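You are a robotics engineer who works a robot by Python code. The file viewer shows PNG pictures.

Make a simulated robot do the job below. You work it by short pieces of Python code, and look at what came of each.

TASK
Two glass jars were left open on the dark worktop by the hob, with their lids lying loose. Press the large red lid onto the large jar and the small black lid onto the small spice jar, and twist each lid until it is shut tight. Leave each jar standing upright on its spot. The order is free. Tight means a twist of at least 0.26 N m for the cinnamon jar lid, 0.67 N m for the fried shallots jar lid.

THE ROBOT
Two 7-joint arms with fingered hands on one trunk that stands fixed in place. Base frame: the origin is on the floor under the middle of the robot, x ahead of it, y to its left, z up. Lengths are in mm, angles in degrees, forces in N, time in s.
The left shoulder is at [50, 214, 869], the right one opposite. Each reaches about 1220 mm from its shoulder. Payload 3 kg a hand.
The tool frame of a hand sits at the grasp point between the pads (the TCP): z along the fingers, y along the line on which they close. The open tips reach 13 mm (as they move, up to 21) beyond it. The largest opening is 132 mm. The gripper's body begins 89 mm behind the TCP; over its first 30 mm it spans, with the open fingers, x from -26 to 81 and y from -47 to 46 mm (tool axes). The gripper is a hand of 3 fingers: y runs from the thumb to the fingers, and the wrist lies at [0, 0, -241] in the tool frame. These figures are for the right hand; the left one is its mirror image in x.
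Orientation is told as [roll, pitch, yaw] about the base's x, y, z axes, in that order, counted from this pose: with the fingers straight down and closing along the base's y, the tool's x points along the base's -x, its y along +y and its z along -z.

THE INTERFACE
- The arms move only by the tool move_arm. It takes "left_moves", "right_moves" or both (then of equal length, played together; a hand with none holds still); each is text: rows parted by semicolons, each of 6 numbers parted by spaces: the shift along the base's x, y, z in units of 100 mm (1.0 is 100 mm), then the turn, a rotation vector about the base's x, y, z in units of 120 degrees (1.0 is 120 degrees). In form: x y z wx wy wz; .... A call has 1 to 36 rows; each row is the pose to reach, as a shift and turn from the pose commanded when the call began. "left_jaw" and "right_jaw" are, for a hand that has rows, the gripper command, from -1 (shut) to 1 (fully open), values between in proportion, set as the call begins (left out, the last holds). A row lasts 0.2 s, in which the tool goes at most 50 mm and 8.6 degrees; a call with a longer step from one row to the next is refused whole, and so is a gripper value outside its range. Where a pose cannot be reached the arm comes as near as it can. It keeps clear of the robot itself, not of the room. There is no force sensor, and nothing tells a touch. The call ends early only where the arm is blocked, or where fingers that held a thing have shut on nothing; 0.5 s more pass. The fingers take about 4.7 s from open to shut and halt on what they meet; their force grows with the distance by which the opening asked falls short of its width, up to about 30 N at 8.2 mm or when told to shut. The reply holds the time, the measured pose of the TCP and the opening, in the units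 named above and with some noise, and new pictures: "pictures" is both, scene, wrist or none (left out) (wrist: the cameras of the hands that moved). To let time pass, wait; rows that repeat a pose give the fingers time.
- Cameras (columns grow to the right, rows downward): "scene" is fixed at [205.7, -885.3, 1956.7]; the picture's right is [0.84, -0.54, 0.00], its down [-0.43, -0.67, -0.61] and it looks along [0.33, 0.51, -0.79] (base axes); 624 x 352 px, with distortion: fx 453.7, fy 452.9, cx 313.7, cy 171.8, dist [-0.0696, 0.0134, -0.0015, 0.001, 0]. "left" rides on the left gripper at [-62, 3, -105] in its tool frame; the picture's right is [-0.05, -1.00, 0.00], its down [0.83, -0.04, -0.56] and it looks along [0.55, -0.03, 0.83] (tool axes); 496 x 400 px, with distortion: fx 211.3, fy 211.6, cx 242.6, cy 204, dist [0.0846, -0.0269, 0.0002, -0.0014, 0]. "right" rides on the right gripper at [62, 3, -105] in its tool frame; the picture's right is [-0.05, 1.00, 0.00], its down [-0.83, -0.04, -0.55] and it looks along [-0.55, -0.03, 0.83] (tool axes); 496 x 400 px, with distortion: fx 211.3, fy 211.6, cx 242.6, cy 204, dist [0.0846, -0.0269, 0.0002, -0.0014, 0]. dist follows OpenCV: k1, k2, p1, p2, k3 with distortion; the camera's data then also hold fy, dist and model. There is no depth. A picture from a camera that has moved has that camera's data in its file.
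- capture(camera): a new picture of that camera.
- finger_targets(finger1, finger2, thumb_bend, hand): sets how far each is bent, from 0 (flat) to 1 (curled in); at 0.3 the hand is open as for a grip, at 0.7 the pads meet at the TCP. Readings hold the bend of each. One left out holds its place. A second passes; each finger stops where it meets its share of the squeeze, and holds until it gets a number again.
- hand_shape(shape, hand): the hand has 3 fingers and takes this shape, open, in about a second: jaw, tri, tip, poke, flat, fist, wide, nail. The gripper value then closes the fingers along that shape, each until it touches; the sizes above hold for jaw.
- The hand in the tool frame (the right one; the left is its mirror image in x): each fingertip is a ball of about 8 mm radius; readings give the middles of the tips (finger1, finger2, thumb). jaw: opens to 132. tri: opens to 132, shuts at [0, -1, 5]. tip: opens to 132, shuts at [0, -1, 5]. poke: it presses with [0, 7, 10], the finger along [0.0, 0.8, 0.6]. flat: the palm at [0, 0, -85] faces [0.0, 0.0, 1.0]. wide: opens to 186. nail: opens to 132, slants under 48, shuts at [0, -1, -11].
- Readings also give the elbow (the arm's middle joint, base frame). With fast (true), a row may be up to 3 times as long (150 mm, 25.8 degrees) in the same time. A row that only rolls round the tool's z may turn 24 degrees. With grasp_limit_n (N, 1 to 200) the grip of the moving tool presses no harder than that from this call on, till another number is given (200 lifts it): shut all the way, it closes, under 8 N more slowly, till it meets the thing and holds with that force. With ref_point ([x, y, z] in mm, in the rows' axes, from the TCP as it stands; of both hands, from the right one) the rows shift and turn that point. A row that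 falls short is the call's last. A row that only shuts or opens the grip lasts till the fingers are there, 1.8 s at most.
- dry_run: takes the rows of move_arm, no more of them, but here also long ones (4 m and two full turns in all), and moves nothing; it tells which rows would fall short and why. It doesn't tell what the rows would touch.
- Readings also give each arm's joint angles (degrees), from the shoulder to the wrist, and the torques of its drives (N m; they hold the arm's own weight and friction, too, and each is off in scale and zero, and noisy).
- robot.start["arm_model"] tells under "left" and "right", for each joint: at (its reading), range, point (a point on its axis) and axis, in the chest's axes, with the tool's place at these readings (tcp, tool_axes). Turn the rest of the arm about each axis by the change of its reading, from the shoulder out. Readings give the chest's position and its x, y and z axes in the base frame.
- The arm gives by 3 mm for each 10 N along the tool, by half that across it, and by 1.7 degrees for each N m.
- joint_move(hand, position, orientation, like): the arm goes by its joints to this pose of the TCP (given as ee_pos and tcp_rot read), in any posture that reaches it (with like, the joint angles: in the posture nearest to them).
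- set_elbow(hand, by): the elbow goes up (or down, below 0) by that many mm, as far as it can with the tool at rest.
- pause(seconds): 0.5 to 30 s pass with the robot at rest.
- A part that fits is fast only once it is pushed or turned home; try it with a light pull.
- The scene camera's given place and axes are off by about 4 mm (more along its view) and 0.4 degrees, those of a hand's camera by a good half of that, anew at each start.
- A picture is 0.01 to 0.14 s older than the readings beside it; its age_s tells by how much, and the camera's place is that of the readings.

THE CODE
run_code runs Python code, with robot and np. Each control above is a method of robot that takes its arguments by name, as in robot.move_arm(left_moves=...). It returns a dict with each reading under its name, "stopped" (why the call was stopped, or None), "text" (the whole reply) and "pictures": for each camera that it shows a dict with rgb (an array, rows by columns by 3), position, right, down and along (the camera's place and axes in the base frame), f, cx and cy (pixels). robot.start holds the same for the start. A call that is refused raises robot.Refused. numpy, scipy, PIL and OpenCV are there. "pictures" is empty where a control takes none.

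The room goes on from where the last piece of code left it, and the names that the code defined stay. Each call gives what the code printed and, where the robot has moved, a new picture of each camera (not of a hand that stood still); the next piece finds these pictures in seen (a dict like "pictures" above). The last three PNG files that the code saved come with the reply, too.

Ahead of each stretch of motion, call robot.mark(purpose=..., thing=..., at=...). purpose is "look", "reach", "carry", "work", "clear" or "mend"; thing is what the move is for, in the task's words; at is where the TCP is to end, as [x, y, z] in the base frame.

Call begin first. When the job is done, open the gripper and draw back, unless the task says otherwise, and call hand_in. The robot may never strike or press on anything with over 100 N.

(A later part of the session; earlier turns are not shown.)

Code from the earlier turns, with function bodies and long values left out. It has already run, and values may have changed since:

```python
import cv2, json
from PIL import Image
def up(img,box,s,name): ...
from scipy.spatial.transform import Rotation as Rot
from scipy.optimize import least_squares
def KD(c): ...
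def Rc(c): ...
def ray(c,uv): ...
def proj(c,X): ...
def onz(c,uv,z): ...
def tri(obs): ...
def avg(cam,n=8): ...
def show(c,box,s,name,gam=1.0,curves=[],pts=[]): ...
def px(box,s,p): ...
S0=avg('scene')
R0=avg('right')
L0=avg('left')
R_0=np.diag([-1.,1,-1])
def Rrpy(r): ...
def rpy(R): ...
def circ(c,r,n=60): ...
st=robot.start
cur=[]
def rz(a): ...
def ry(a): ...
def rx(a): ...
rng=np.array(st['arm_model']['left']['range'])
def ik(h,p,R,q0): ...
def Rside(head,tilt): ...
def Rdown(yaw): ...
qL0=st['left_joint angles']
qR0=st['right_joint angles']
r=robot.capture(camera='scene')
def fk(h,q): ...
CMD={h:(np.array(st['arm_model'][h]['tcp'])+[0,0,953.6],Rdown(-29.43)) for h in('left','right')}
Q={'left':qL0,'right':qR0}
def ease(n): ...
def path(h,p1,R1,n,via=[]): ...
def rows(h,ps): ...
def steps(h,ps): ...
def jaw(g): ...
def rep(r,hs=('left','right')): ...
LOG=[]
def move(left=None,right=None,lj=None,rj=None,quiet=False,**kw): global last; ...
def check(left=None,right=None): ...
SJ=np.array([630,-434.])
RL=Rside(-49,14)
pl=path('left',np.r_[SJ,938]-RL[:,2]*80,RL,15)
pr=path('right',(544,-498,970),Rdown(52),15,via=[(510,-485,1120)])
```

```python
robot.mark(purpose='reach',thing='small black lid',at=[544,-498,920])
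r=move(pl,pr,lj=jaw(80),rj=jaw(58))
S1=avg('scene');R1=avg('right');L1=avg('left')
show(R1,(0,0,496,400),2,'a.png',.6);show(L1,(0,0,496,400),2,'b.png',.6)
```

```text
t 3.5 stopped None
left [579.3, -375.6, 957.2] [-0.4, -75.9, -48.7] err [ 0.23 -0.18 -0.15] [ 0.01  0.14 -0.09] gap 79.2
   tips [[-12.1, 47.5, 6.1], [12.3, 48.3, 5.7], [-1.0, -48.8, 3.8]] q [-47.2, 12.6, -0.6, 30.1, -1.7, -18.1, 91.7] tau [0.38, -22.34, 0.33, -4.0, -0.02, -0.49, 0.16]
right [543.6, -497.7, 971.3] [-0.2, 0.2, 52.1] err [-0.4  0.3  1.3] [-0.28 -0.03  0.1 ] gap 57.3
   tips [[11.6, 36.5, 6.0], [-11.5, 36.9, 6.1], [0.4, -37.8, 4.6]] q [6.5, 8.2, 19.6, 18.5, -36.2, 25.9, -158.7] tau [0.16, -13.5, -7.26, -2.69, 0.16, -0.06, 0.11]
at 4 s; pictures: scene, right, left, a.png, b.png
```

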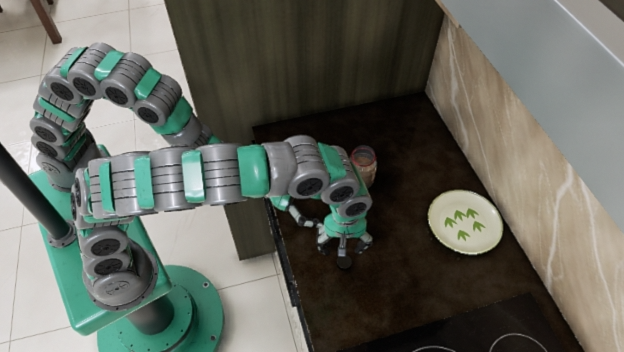

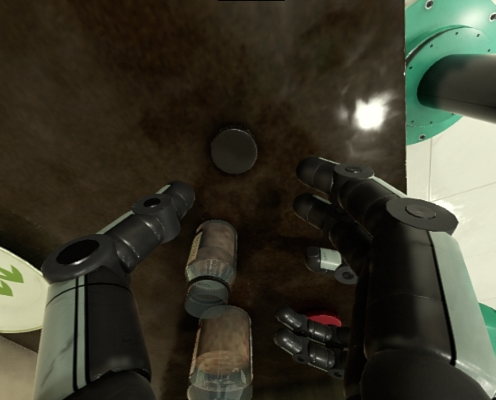

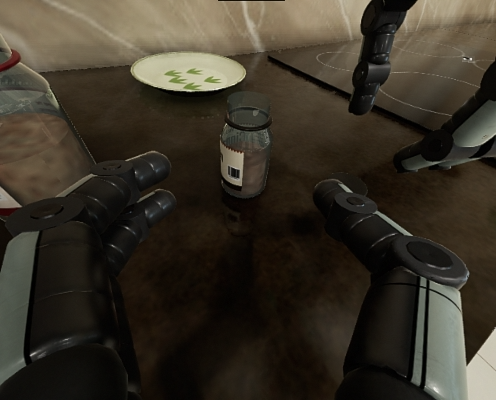

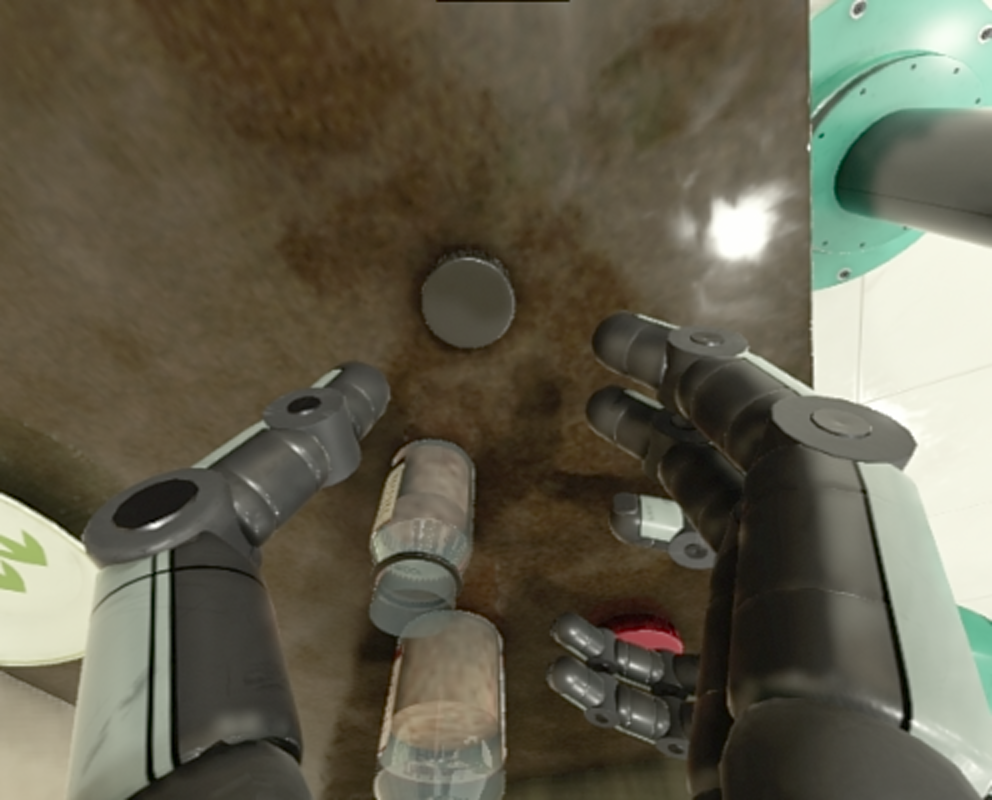

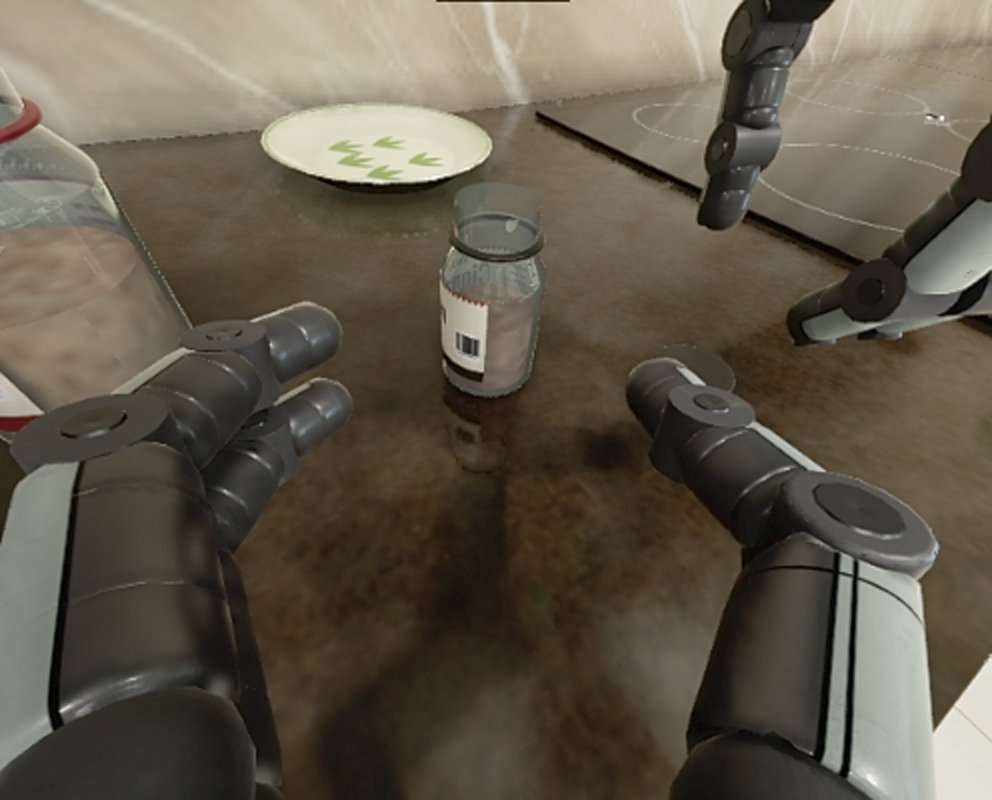

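```python
show(R1,(200,115,270,185),14,'a.png',.6);show(R1,(170,210,260,325),9,'b.png',.6);show(L1,(205,80,290,210),8,'c.png',.6)
print(R1['position'],L1['position'])
```

```text
[ 502.8 -545.2 1074.6] [ 525.  -307.8 1043.4]
at 4 s; pictures: a.png, b.png, c.png
```

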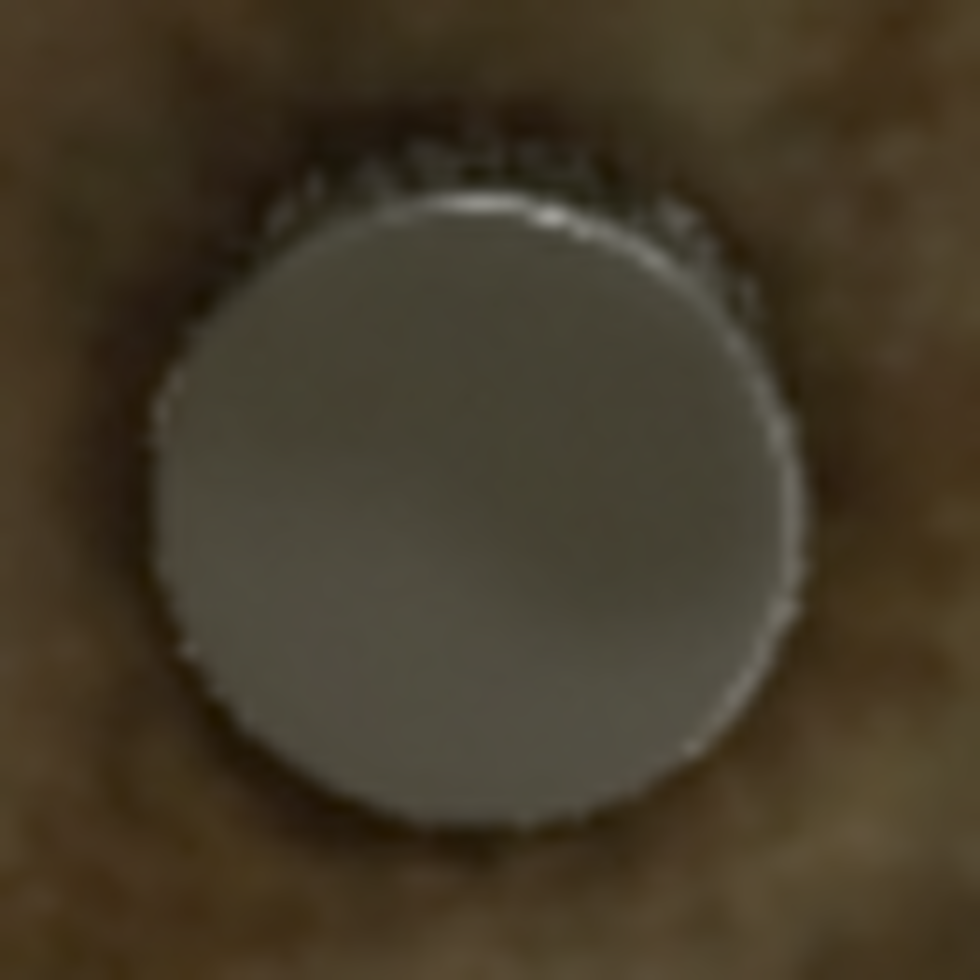

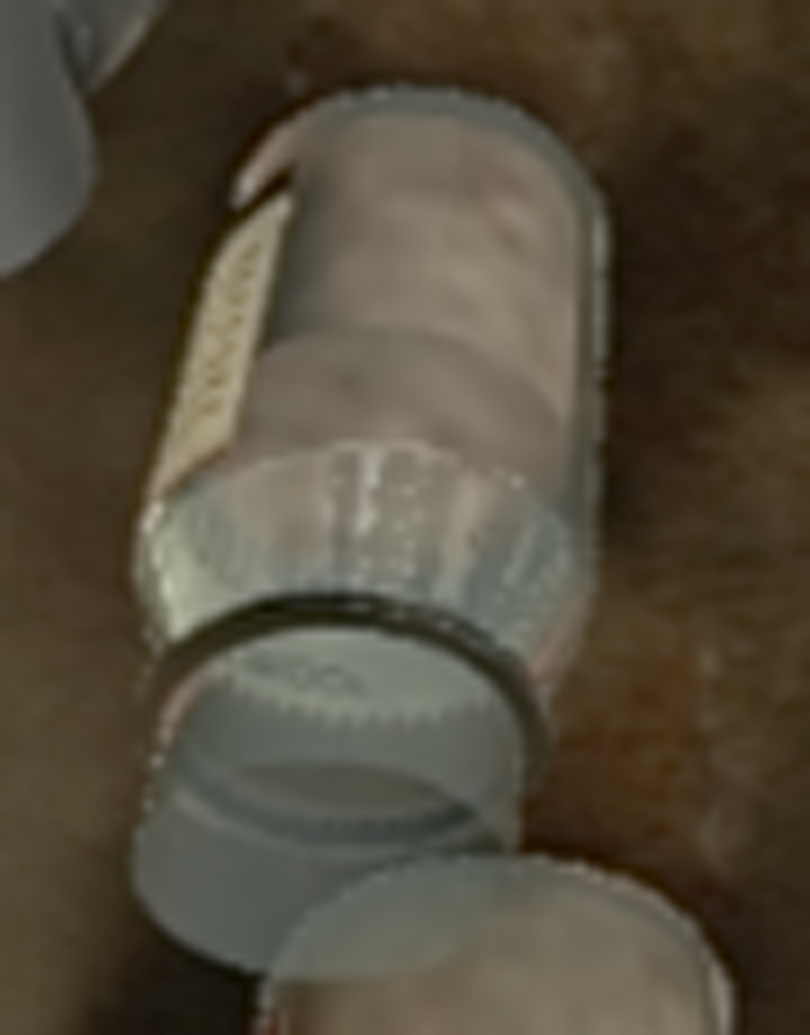

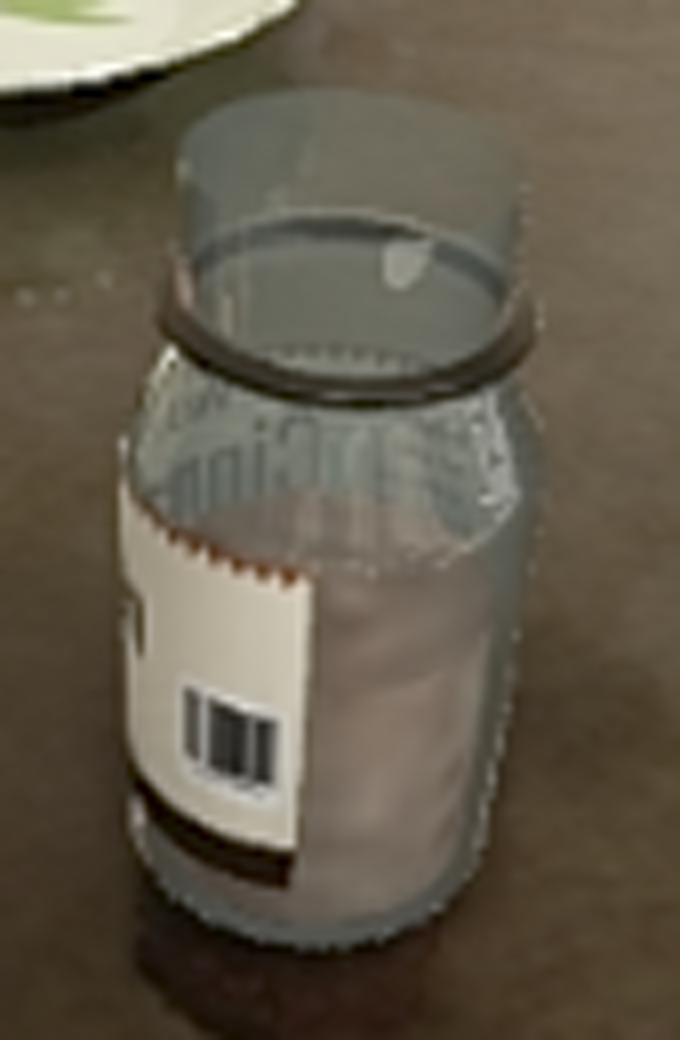

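```python
show(S1,(260,140,400,280),7,'a.png',.6);show(L1,(120,40,300,110),7,'b.png',.7)
def tips(r,h): return np.array(r[h+'_ee_pos'])+np.array(r[h+'_fingertips'])@Rrpy(r[h+'_tcp_rot']).T
def ball(c,p,rad=8,n=30):
    d=p-c['position'];d/=np.linalg.norm(d);u=np.cross(d,[0.1,0.2,1]);u/=np.linalg.norm(u);v=np.cross(d,u);t=np.linspace(0,2*np.pi,n)
    return p+rad*(np.outer(np.cos(t),u)+np.outer(np.sin(t),v))
T=np.r_[tips(r,'left'),tips(r,'right')]
show(R1,(140,140,370,380),4,'c1.png',.6,curves=[ball(R1,p) for p in T])
show(L1,(120,20,450,260),4,'c2.png',.6,curves=[ball(L1,p) for p in T])
Image.fromarray(np.hstack([np.array(Image.open('c1.png')),np.array(Image.open('c2.png'))])).save('c.png')
import os;os.remove('c1.png');os.remove('c2.png')
r1=r
```

```text
at 4 s; pictures: a.png, b.png
```

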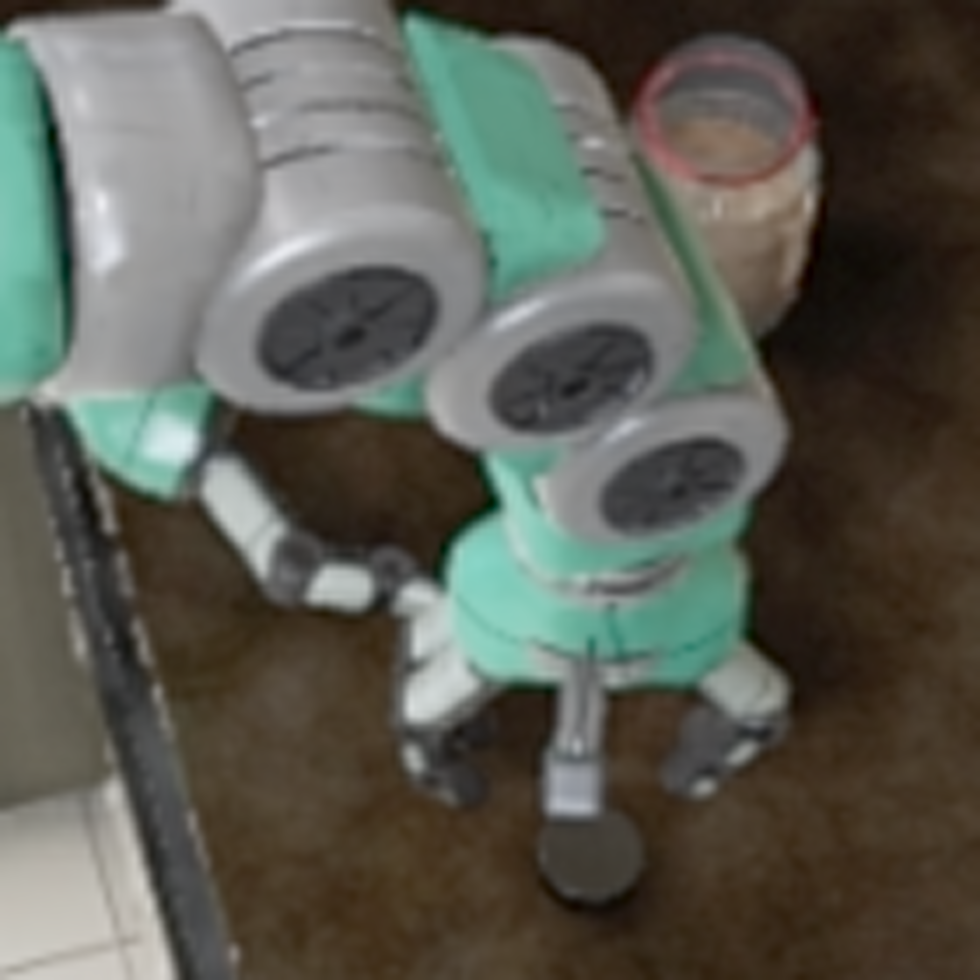

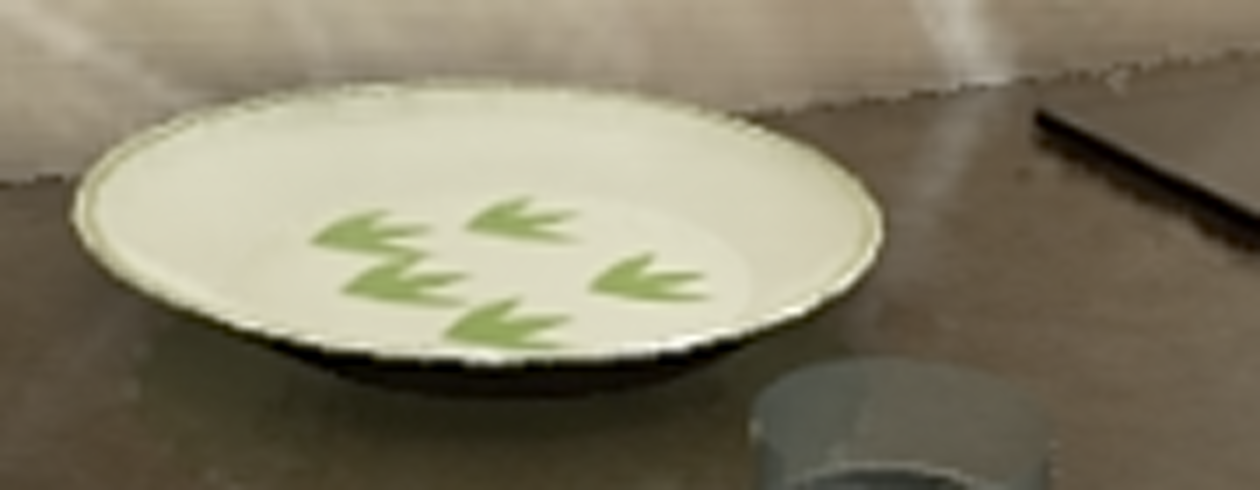

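View /workdir/runs/start0/c.png

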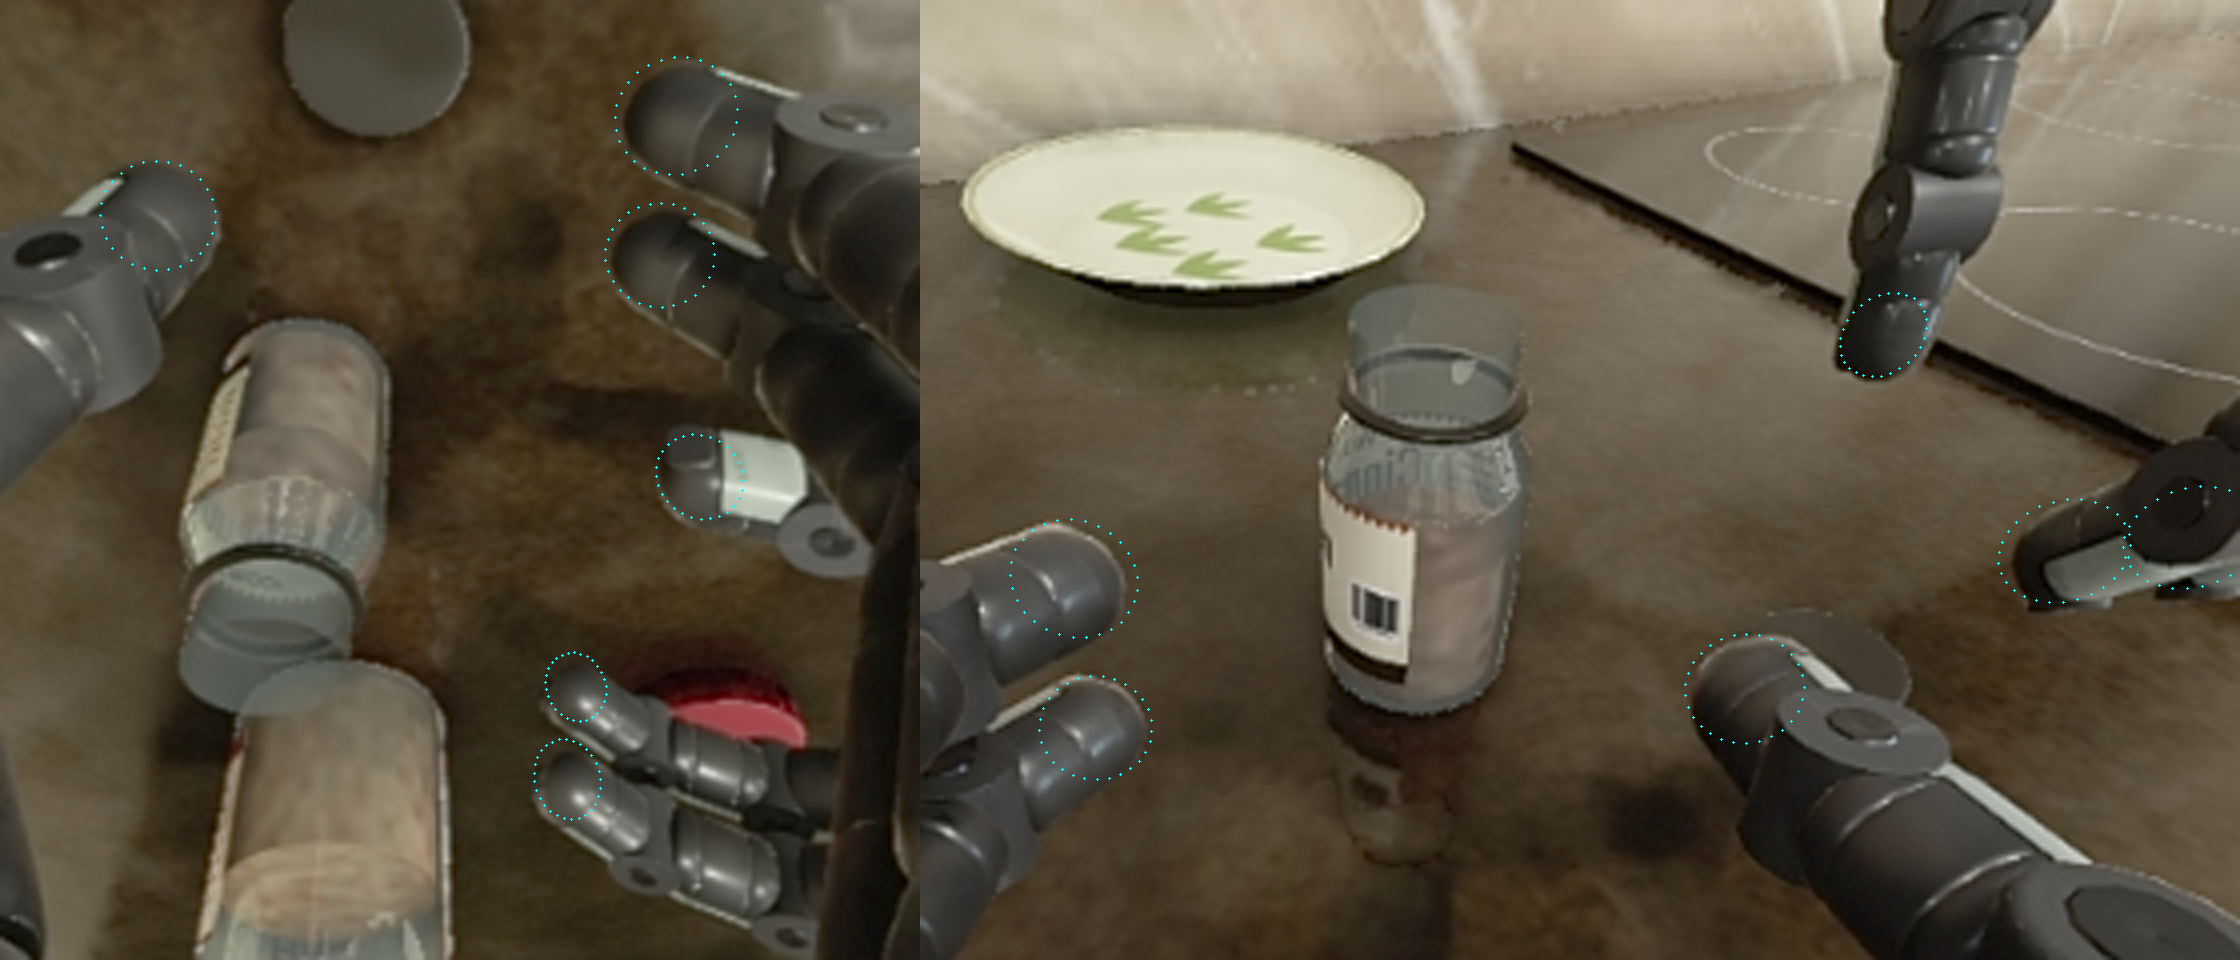

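```python
C0={h:(np.array(st['arm_model'][h]['tcp'])+[0,0,953.6],Rdown(-29.43)) for h in('left','right')};C1=dict(CMD)
for c,(p,R) in((R0,C0['right']),(R1,C1['right']),(L0,C0['left']),(L1,C1['left'])):
    print(R.T@(c['position']-p),Rot.from_matrix(R.T@Rc(c)).as_euler('xyz',degrees=True))
def cres(c,uv,cen,rad):
    # signed pixel distance of points from projected horizontal circle
    X=onz(c,uv,cen[2]);a0=np.arctan2(X[:,1]-cen[1],X[:,0]-cen[0])
    f=lambda a:proj(c,np.c_[cen[0]+rad*np.cos(a),cen[1]+rad*np.sin(a),np.full(len(a),cen[2])])
    p=f(a0);t=f(a0+1e-3)-p;t/=np.linalg.norm(t,axis=1)[:,None];d=uv-p
    return d[:,0]*t[:,1]-d[:,1]*t[:,0]
def fitc(obs,x0):
    s=least_squares(lambda x:np.concatenate([cres(c,uv,x[:3],x[3]) for c,uv in obs]),x0);return s.x,np.std(s.fun)
lidR1=px((200,115,270,185),14,[(480,192),(600,220),(700,282),(770,390),(806,520),(790,630),(705,752),(600,812),(480,828),(350,800),(240,725),(175,620),(153,500),(175,375),(260,270),(370,212)])
lidR0=px((230,190,390,290),7,[(148,108),(190,122),(208,160),(190,198),(150,210),(106,194),(90,158),(106,124)])
lidS0=px((320,200,390,280),12,[(293,657),(360,683),(386,745),(355,805),(290,826),(225,800),(201,742),(228,680)])
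print('lid',fitc([(R1,lidR1),(R0,lidR0)],[544,-498,915,19]))
print('lid',fitc([(R1,lidR1),(R0,lidR0),(S0,lidS0)],[544,-498,915,19]))
bR=(170,210,260,325);bL=(205,80,290,210)
topR1=px(bR,9,[(133,862),(150,912),(200,952),(260,973),(340,980),(420,965),(480,930)])
topL1=px(bL,8,[(178,160),(200,125),(260,98),(340,87),(420,96),(490,125),(523,170)])
topR0=px((230,190,390,290),7,[(421,412),(440,441),(480,451),(520,437),(539,405)])
print('top',fitc([(R1,topR1),(L1,topL1)],[630,-434,980,17]),fitc([(R1,topR1),(R0,topR0)],[630,-434,980,17]))
botR1=px(bR,9,[(260,150),(320,103),(410,85),(500,100),(570,155)])
botL1=px(bL,8,[(150,875),(210,925),(305,950),(400,932),(465,880)])
print('bot',fitc([(R1,botR1),(L1,botL1)],[630,-434,900,22]))
ringR1=px(bR,9,[(160,665),(230,615),(340,592),(440,610),(520,665)])
ringL1=px(bL,8,[(165,335),(230,385),(350,410),(460,394),(525,352)])
print('ring bottom',fitc([(R1,ringR1),(L1,ringL1)],[630,-434,965,19]))
show(L1,(305,165,380,210),12,'a.png',.5,curves=[circ((544,-498,915),19)])
```

```text
[  61.22    2.89 -104.4 ] [-33.8   -0.02  92.91]
[  62.56    3.41 -104.6 ] [-33.57  -0.16  92.92]
[ -61.88    2.65 -105.3 ] [-33.73   0.05 -93.08]
[ -62.56    3.55 -104.75] [-33.85   0.03 -93.07]
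lid (array([ 549.12, -503.6 ,  904.93,   19.23]), np.float64(0.23774923717003774))
lid (array([ 548.49, -503.63,  907.39,   19.12]), np.float64(1.5000107895856658))
top (array([ 632.99, -440.61,  975.22,   16.85]), np.float64(0.9056039606088973)) (array([ 631.76, -442.34,  977.45,   16.3 ]), np.float64(0.3461561562088575))
bot (array([ 633.15, -440.13,  890.37,   23.41]), np.float64(0.6816622374763794))
ring bottom (array([ 632.58, -439.95,  960.91,   19.41]), np.float64(0.7649137470879938))
at 4 s; pictures: a.png
```

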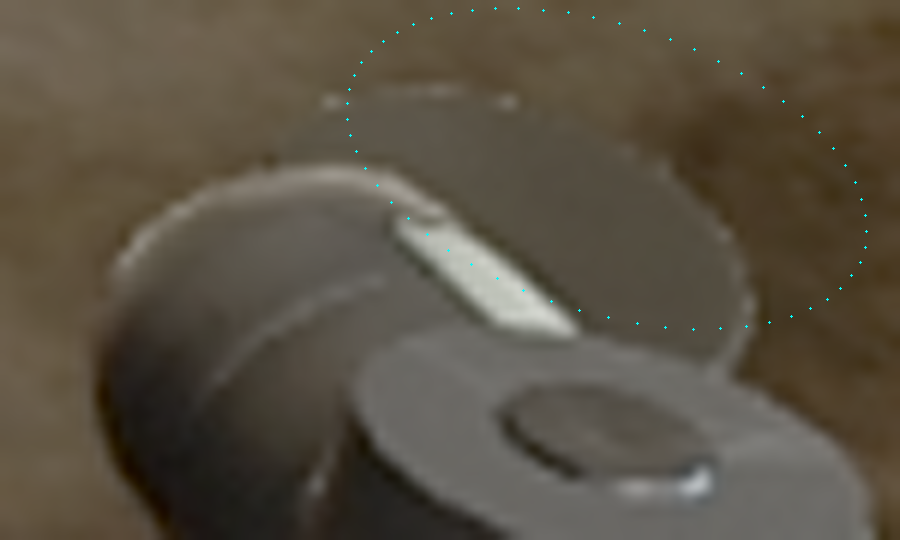

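```python
lidL1=px((305,165,380,210),12,[(330,100),(420,86),(510,97),(600,127),(675,175),(735,245),(755,305),(738,360)])
print('lid',fitc([(R1,lidR1),(R0,lidR0),(L1,lidL1)],[544,-498,915,19]))
ZT=891
SJ=np.array([632.7,-440.5]);RL=Rside(-49,12)
pl=path('left',np.r_[SJ,929]-RL[:,2]*3.5,RL,7)
pr=path('right',(549,-503.5,906.5),Rdown(52),7,via=[(549,-503.5,940)])
check(pl,pr)
```

```text
lid (array([ 549.55, -502.81,  901.76,   19.62]), np.float64(0.7633568403193471))
L steps (np.float64(18.195566664653864), np.float64(0.4256559766763825))
R steps (np.float64(13.606850805185651), np.float64(0.0))
every row is in reach
left fingertips at the last pose, as now bent (base frame): [[672.0, -413.0, 940.0], [669.0, -409.0, 917.0], [596.0, -473.0, 929.0]]
right fingertips at the last pose, as now bent (base frame): [[512.0, -490.0, 901.0], [527.0, -471.0, 901.0], [579.0, -527.0, 903.0]]
arm-arm, all, panel [(236, 125, 201), (226, 120, 201), (213, 114, 201), (199, 109, 202), (185, 106, 204), (175, 106, 205), (171, 107, 204)]
[-47.5   16.86  -0.56  25.18  -1.01 -16.43  91.23] [   7.35    9.65   21.25   19.67  -39.09   23.22 -157.49]
at 4 s; pictures: scene
```

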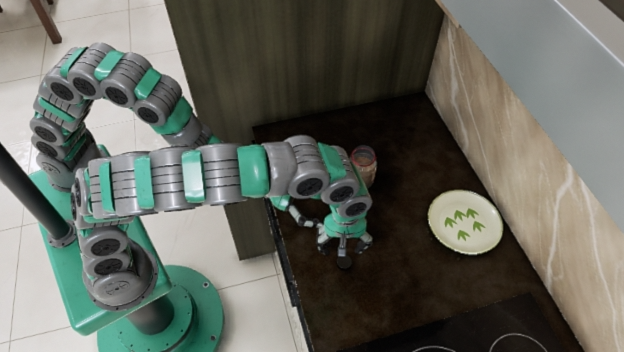

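```python
robot.mark(purpose='reach',thing='small black lid and small spice jar',at=[549,-503.5,906.5])
r2=move(pl,pr);C2=dict(CMD)
R2=avg('right');L2=avg('left')
show(R2,(150,130,340,260),6,'a.png',.6);show(L2,(130,40,400,300),4,'b.png',.6);show(R2,(120,270,330,400),5,'c.png',.6)
```

```text
t 5.3 stopped None
left [631.1, -438.3, 930.3] [-0.2, -77.8, -48.9] err [ 0.65 -0.38  0.57] [ 0.12  0.16 -0.1 ] gap 79.2
   tips [[-12.1, 47.5, 6.1], [12.3, 48.3, 5.7], [-1.0, -48.8, 3.8]] q [-46.9, 16.8, -1.2, 25.1, -0.9, -16.3, 92.1] tau [-0.25, -26.11, 0.42, -4.74, 0.04, -0.52, 0.06]
right [547.6, -503.5, 907.8] [-0.3, 0.1, 52.0] err [-1.4  0.   1.3] [-0.26 -0.17  0.  ] gap 57.3
   tips [[11.6, 36.5, 6.0], [-11.5, 36.9, 6.1], [0.4, -37.8, 4.6]] q [8.7, 9.7, 20.2, 20.0, -37.7, 22.9, -157.6] tau [-0.27, -14.39, -6.86, -1.4, 0.25, -0.14, 0.03]
at 5 s; pictures: scene, right, left, a.png, b.png, c.png
```

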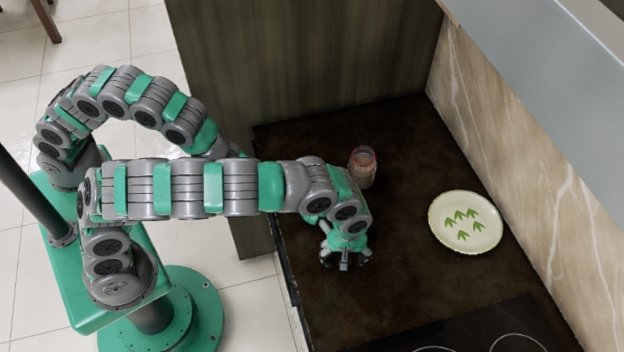

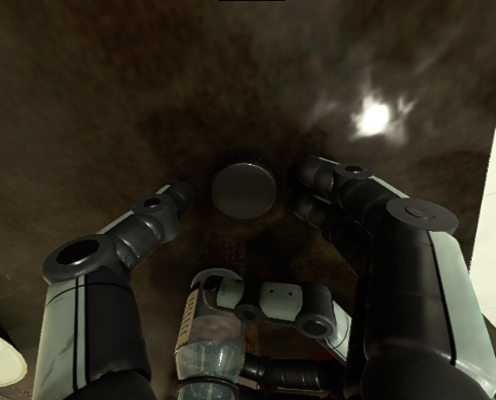

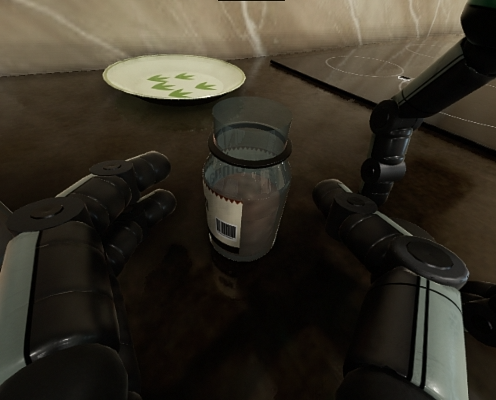

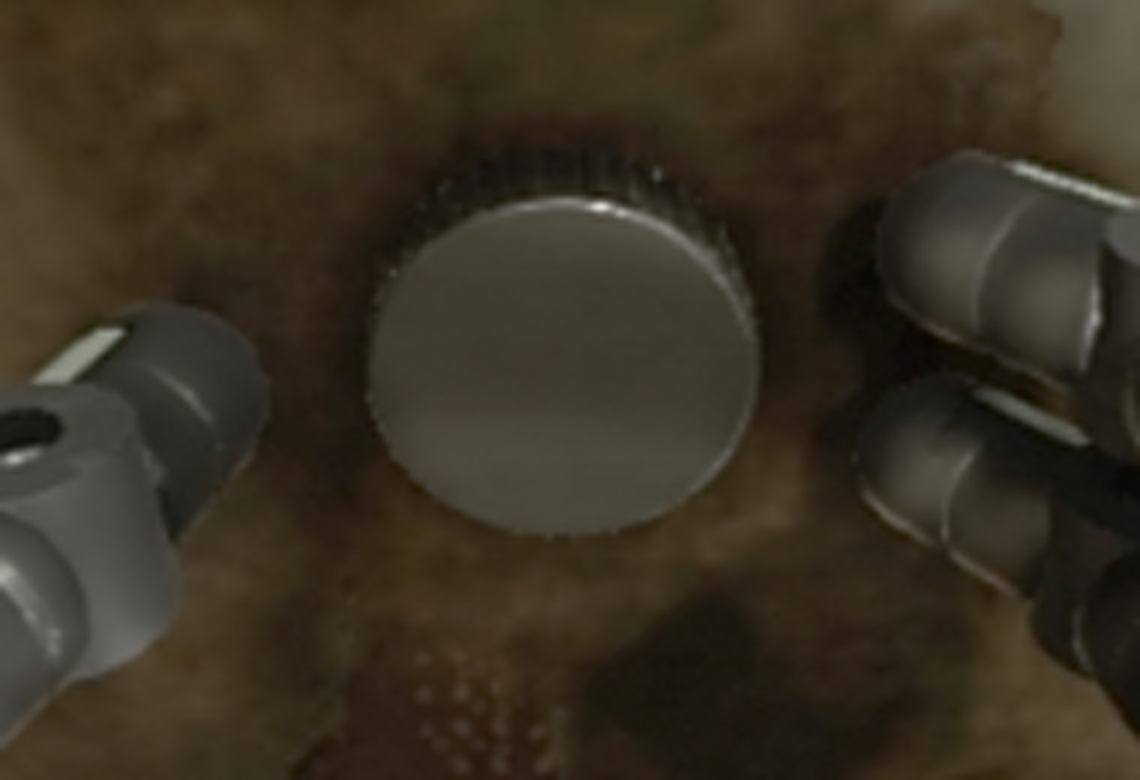

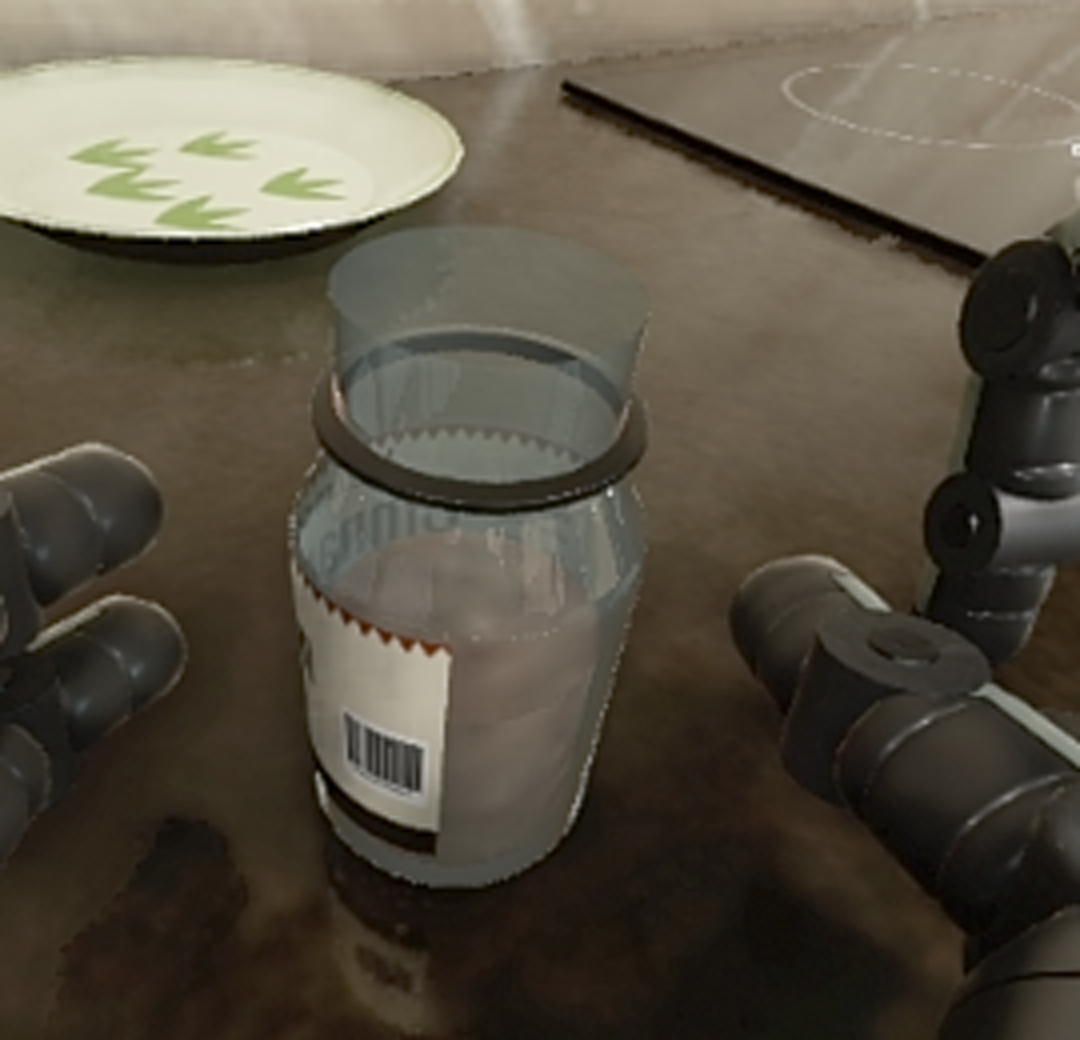

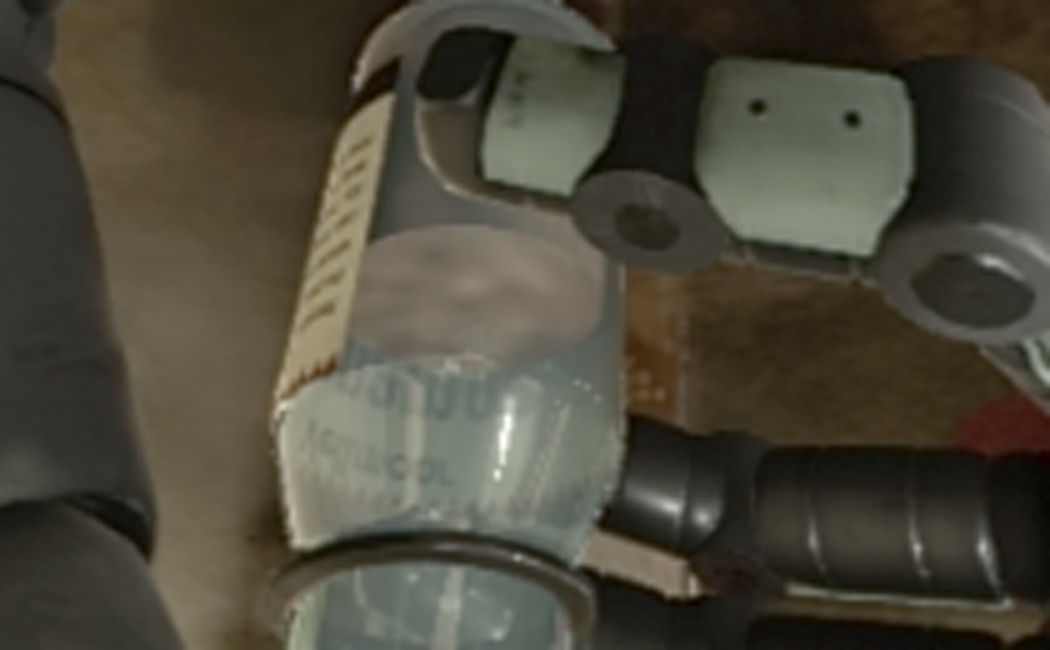

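```python
bb=(150,130,340,260)
lidR2=px(bb,6,[(565,197),(650,212),(720,268),(752,320),(760,372),(735,445),(675,508),(560,538),(455,510),(392,448),(368,370),(393,280),(465,220)])
lbR2=px(bb,6,[(565,149),(490,163),(640,165),(440,190),(695,205)])
for o in ([(R1,lidR1),(R2,lidR2)],[(R0,lidR0),(R1,lidR1),(R2,lidR2)],[(R0,lidR0),(R1,lidR1),(R2,lidR2),(L1,lidL1)]):
    x,e=fitc(o,[549,-503,905,19]);print(x,e,'bottom',least_squares(lambda z:cres(R2,lbR2,[x[0],x[1],z[0]],x[3]),[891]).x)
bb=(130,40,400,300)
topL2=px(bb,4,[(328,285),(345,255),(400,233),(480,226),(560,236),(620,260),(650,300)])
ringL2=px(bb,4,[(320,442),(370,486),(480,513),(580,502),(635,468)])
botL2=px(bb,4,[(340,845),(390,877),(450,888),(510,877),(555,848)])
print('top',fitc([(L1,topL1),(L2,topL2)],[630,-434,980,17]),fitc([(R1,topR1),(L1,topL1),(L2,topL2)],[630,-434,980,17]))
print('ring',fitc([(L1,ringL1),(L2,ringL2)],[630,-434,960,19]),fitc([(R1,ringR1),(L1,ringL1),(L2,ringL2)],[630,-434,960,19]))
print('bot',fitc([(L1,botL1),(L2,botL2)],[630,-434,890,22]),fitc([(R1,botR1),(L1,botL1),(L2,botL2)],[630,-434,890,22]))
for c,(p,R) in((R2,C2['right']),(L2,C2['left'])):
    print(R.T@(c['position']-p),Rot.from_matrix(R.T@Rc(c)).as_euler('xyz',degrees=True))
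# table height from texture between the two right views
def patch(c,z,xs,ys):
    X,Y=np.meshgrid(xs,ys);uv=proj(c,np.c_[X.ravel(),Y.ravel(),np.full(X.size,z)]).astype(np.float32)
    g=cv2.remap(c['rgb'].mean(2).astype(np.float32),uv[:,0].reshape(X.shape),uv[:,1].reshape(X.shape),cv2.INTER_LINEAR)
    g=np.log(g+5);return cv2.GaussianBlur(g,(0,0),1)-cv2.GaussianBlur(g,(0,0),5)
xs=np.arange(520,620.);ys=np.arange(-630,-560.)
print([(z,round(np.corrcoef(patch(R1,z,xs,ys).ravel(),patch(R2,z,xs,ys).ravel())[0,1].item(),2)) for z in range(882,902,2)])
```

```text
[ 550.35 -502.56  900.53   19.72] 0.21147284819902576 bottom [888.45]
[ 549.72 -503.27  902.47   19.44] 0.36172885048770353 bottom [890.27]
[ 549.76 -502.98  901.7    19.57] 0.686689296416359 bottom [889.98]
top (array([ 632.82, -442.9 ,  973.24,   17.51]), np.float64(0.7281615727307221)) (array([ 631.73, -440.89,  974.55,   17.23]), np.float64(1.4329139541686742))
ring (array([ 625.11, -433.12,  965.07,   17.98]), np.float64(0.47338577123748704)) (array([ 630.34, -439.01,  961.89,   20.34]), np.float64(1.5219745701574934))
bot (array([ 628.7 , -436.6 ,  895.02,   22.88]), np.float64(0.28953660081135735)) (array([ 631.43, -439.11,  894.68,   25.68]), np.float64(0.9552696071199087))
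[  63.77    2.84 -104.5 ] [-33.56  -0.23  92.99]
[ -62.2     3.62 -104.98] [-33.95   0.07 -92.93]
[(882, -0.08), (884, -0.08), (886, -0.08), (888, -0.07), (890, -0.08), (892, -0.08), (894, -0.09), (896, -0.1), (898, -0.11), (900, -0.12)]
at 5 s; pictures: none, as the robot has not moved
```

```python
def hold(h,n): return [CMD[h]]*n
robot.mark(purpose='reach',thing='small black lid and small spice jar',at=[550,-503,903])
r3=move(hold('left',2),path('right',(550.2,-503,903),None,2),lj=jaw(60),rj=jaw(44))
R3=avg('right');show(R3,(150,130,340,260),6,'a.png',.6)
print(CMD['right'][1].T@(R3['position']-CMD['right'][0]))
```

```text
t 6.2 stopped None
left [631.1, -438.3, 930.4] [-0.2, -77.8, -48.9] err [ 0.65 -0.38  0.67] [ 0.12  0.16 -0.1 ] gap 62.8
   tips [[-11.9, 39.7, 6.0], [12.5, 39.5, 5.7], [-0.7, -41.3, 4.3]] q [-46.9, 16.8, -1.2, 25.1, -0.9, -16.3, 92.1] tau [0.13, -26.19, 0.47, -4.16, -0.02, -0.6, 0.12]
right [549.8, -503.4, 902.1] [-0.2, 0.1, 52.0] err [-0.4 -0.4 -0.9] [-0.2 -0.1  0. ] gap 41.8
   tips [[11.7, 27.6, 4.0], [-11.5, 27.2, 4.3], [-0.9, -27.7, 3.1]] q [8.6, 9.8, 20.2, 20.0, -37.6, 22.7, -157.5] tau [-0.33, -15.58, -6.95, -1.52, 0.24, -0.02, 0.05]
[  64.24    3.61 -105.  ]
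at 6 s; pictures: scene, right, left, a.png
```

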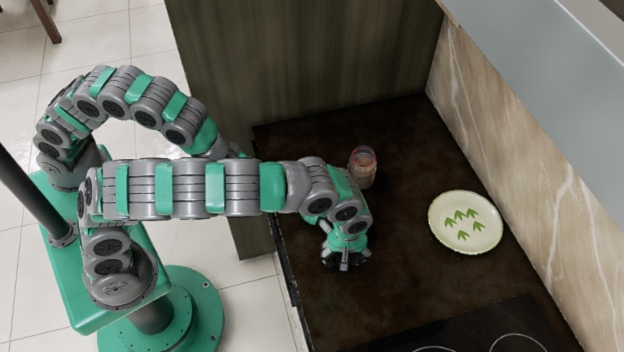

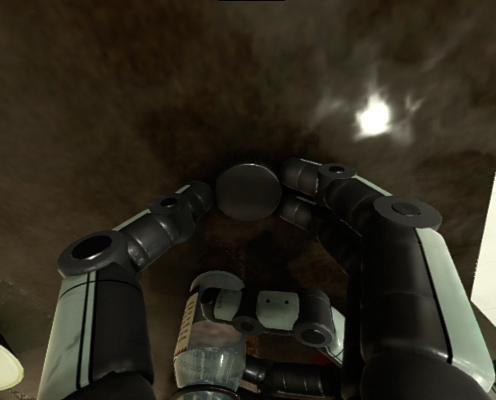

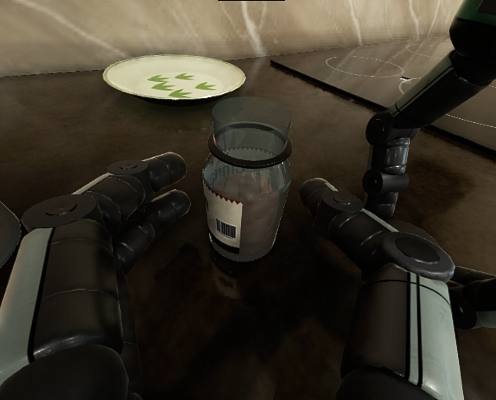

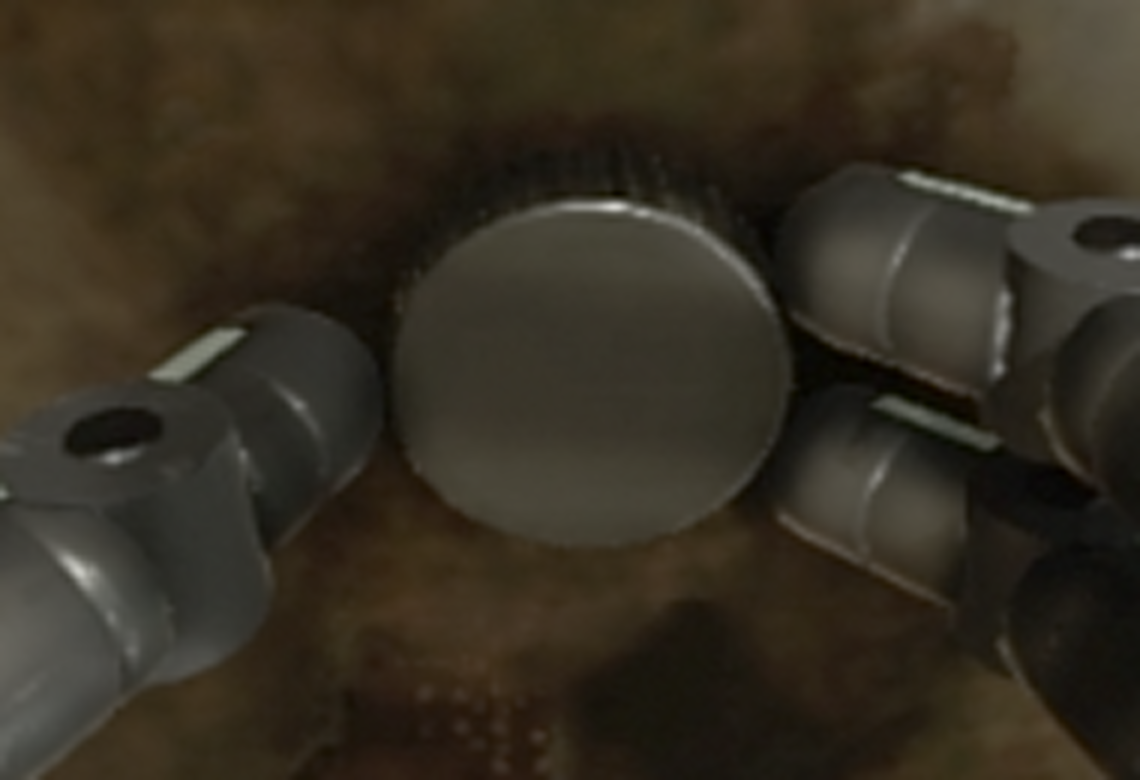

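```python
r4=move(hold('left',1),hold('right',1),lj=-1,rj=-1)
R4=avg('right');L4=avg('left');show(R4,(150,130,340,260),6,'a.png',.6);show(L4,(130,40,400,300),4,'b.png',.6)
print(r4['text'])
```

```text
t 7.8 stopped None
left [631.0, -438.4, 930.3] [-0.2, -77.8, -48.9] err [ 0.55 -0.48  0.57] [ 0.12  0.16 -0.1 ] gap 40.4
   tips [[-12.1, 27.1, 5.3], [11.7, 28.3, 5.3], [0.4, -28.1, 3.3]] q [-46.9, 16.8, -1.2, 25.1, -0.9, -16.3, 92.1] tau [0.65, -25.96, 0.72, -3.17, 0.11, -0.49, 0.1]
right [549.8, -503.4, 902.0] [-0.2, 0.1, 52.0] err [-0.4 -0.4 -1. ] [-0.2 -0.1  0. ] gap 31.3
   tips [[11.5, 19.2, 5.3], [-12.3, 19.9, 4.7], [0.0, -25.8, 3.0]] q [8.6, 9.8, 20.2, 20.0, -37.6, 22.7, -157.5] tau [-0.3, -14.54, -6.93, -1.61, 0.25, -0.13, 0.09]
time_s: 7.8
left_ee_pos: [631.0, -438.4, 930.3]
left_tcp_rot: [-0.2, -77.8, -48.9]
left_finger_gap: 40.4
left_shape: jaw
left_bend: [0.59, 0.58, 0.57]
left_fingertips: [[-12.1, 27.1, 5.3], [11.7, 28.3, 5.3], [0.4, -28.1, 3.3]]
left_joint angles: [-46.9, 16.8, -1.2, 25.1, -0.9, -16.3, 92.1]
left_joint torques: [0.65, -25.96, 0.72, -3.17, 0.11, -0.49, 0.1]
left_elbow: [348.3, -123.6, 1195.3]
right_ee_pos: [549.8, -503.4, 902.0]
right_tcp_rot: [-0.2, 0.1, 52.0]
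right_finger_gap: 31.3
right_shape: jaw
right_bend: [0.63, 0.63, 0.59]
right_fingertips: [[11.5, 19.2, 5.3], [-12.3, 19.9, 4.7], [0.0, -25.8, 3.0]]
right_joint angles: [8.6, 9.8, 20.2, 20.0, -37.6, 22.7, -157.5]
right_joint torques: [-0.3, -14.54, -6.93, -1.61, 0.25, -0.13, 0.09]
right_elbow: [342.7, -443.5, 1320.2]
left joints allow a turn about the tool's z of: [290.0, -110.0]
right joints allow a turn about the tool's z of: [360.0, -10.0]
chest position: [-0.1, -0.2, 953.5]
chest axes: [[1.0, 0.0, 0.0], [0.0, 1.0, 0.0], [0.0, 0.0, 1.0]]
at 8 s; pictures: scene, right, left, a.png, b.png
```

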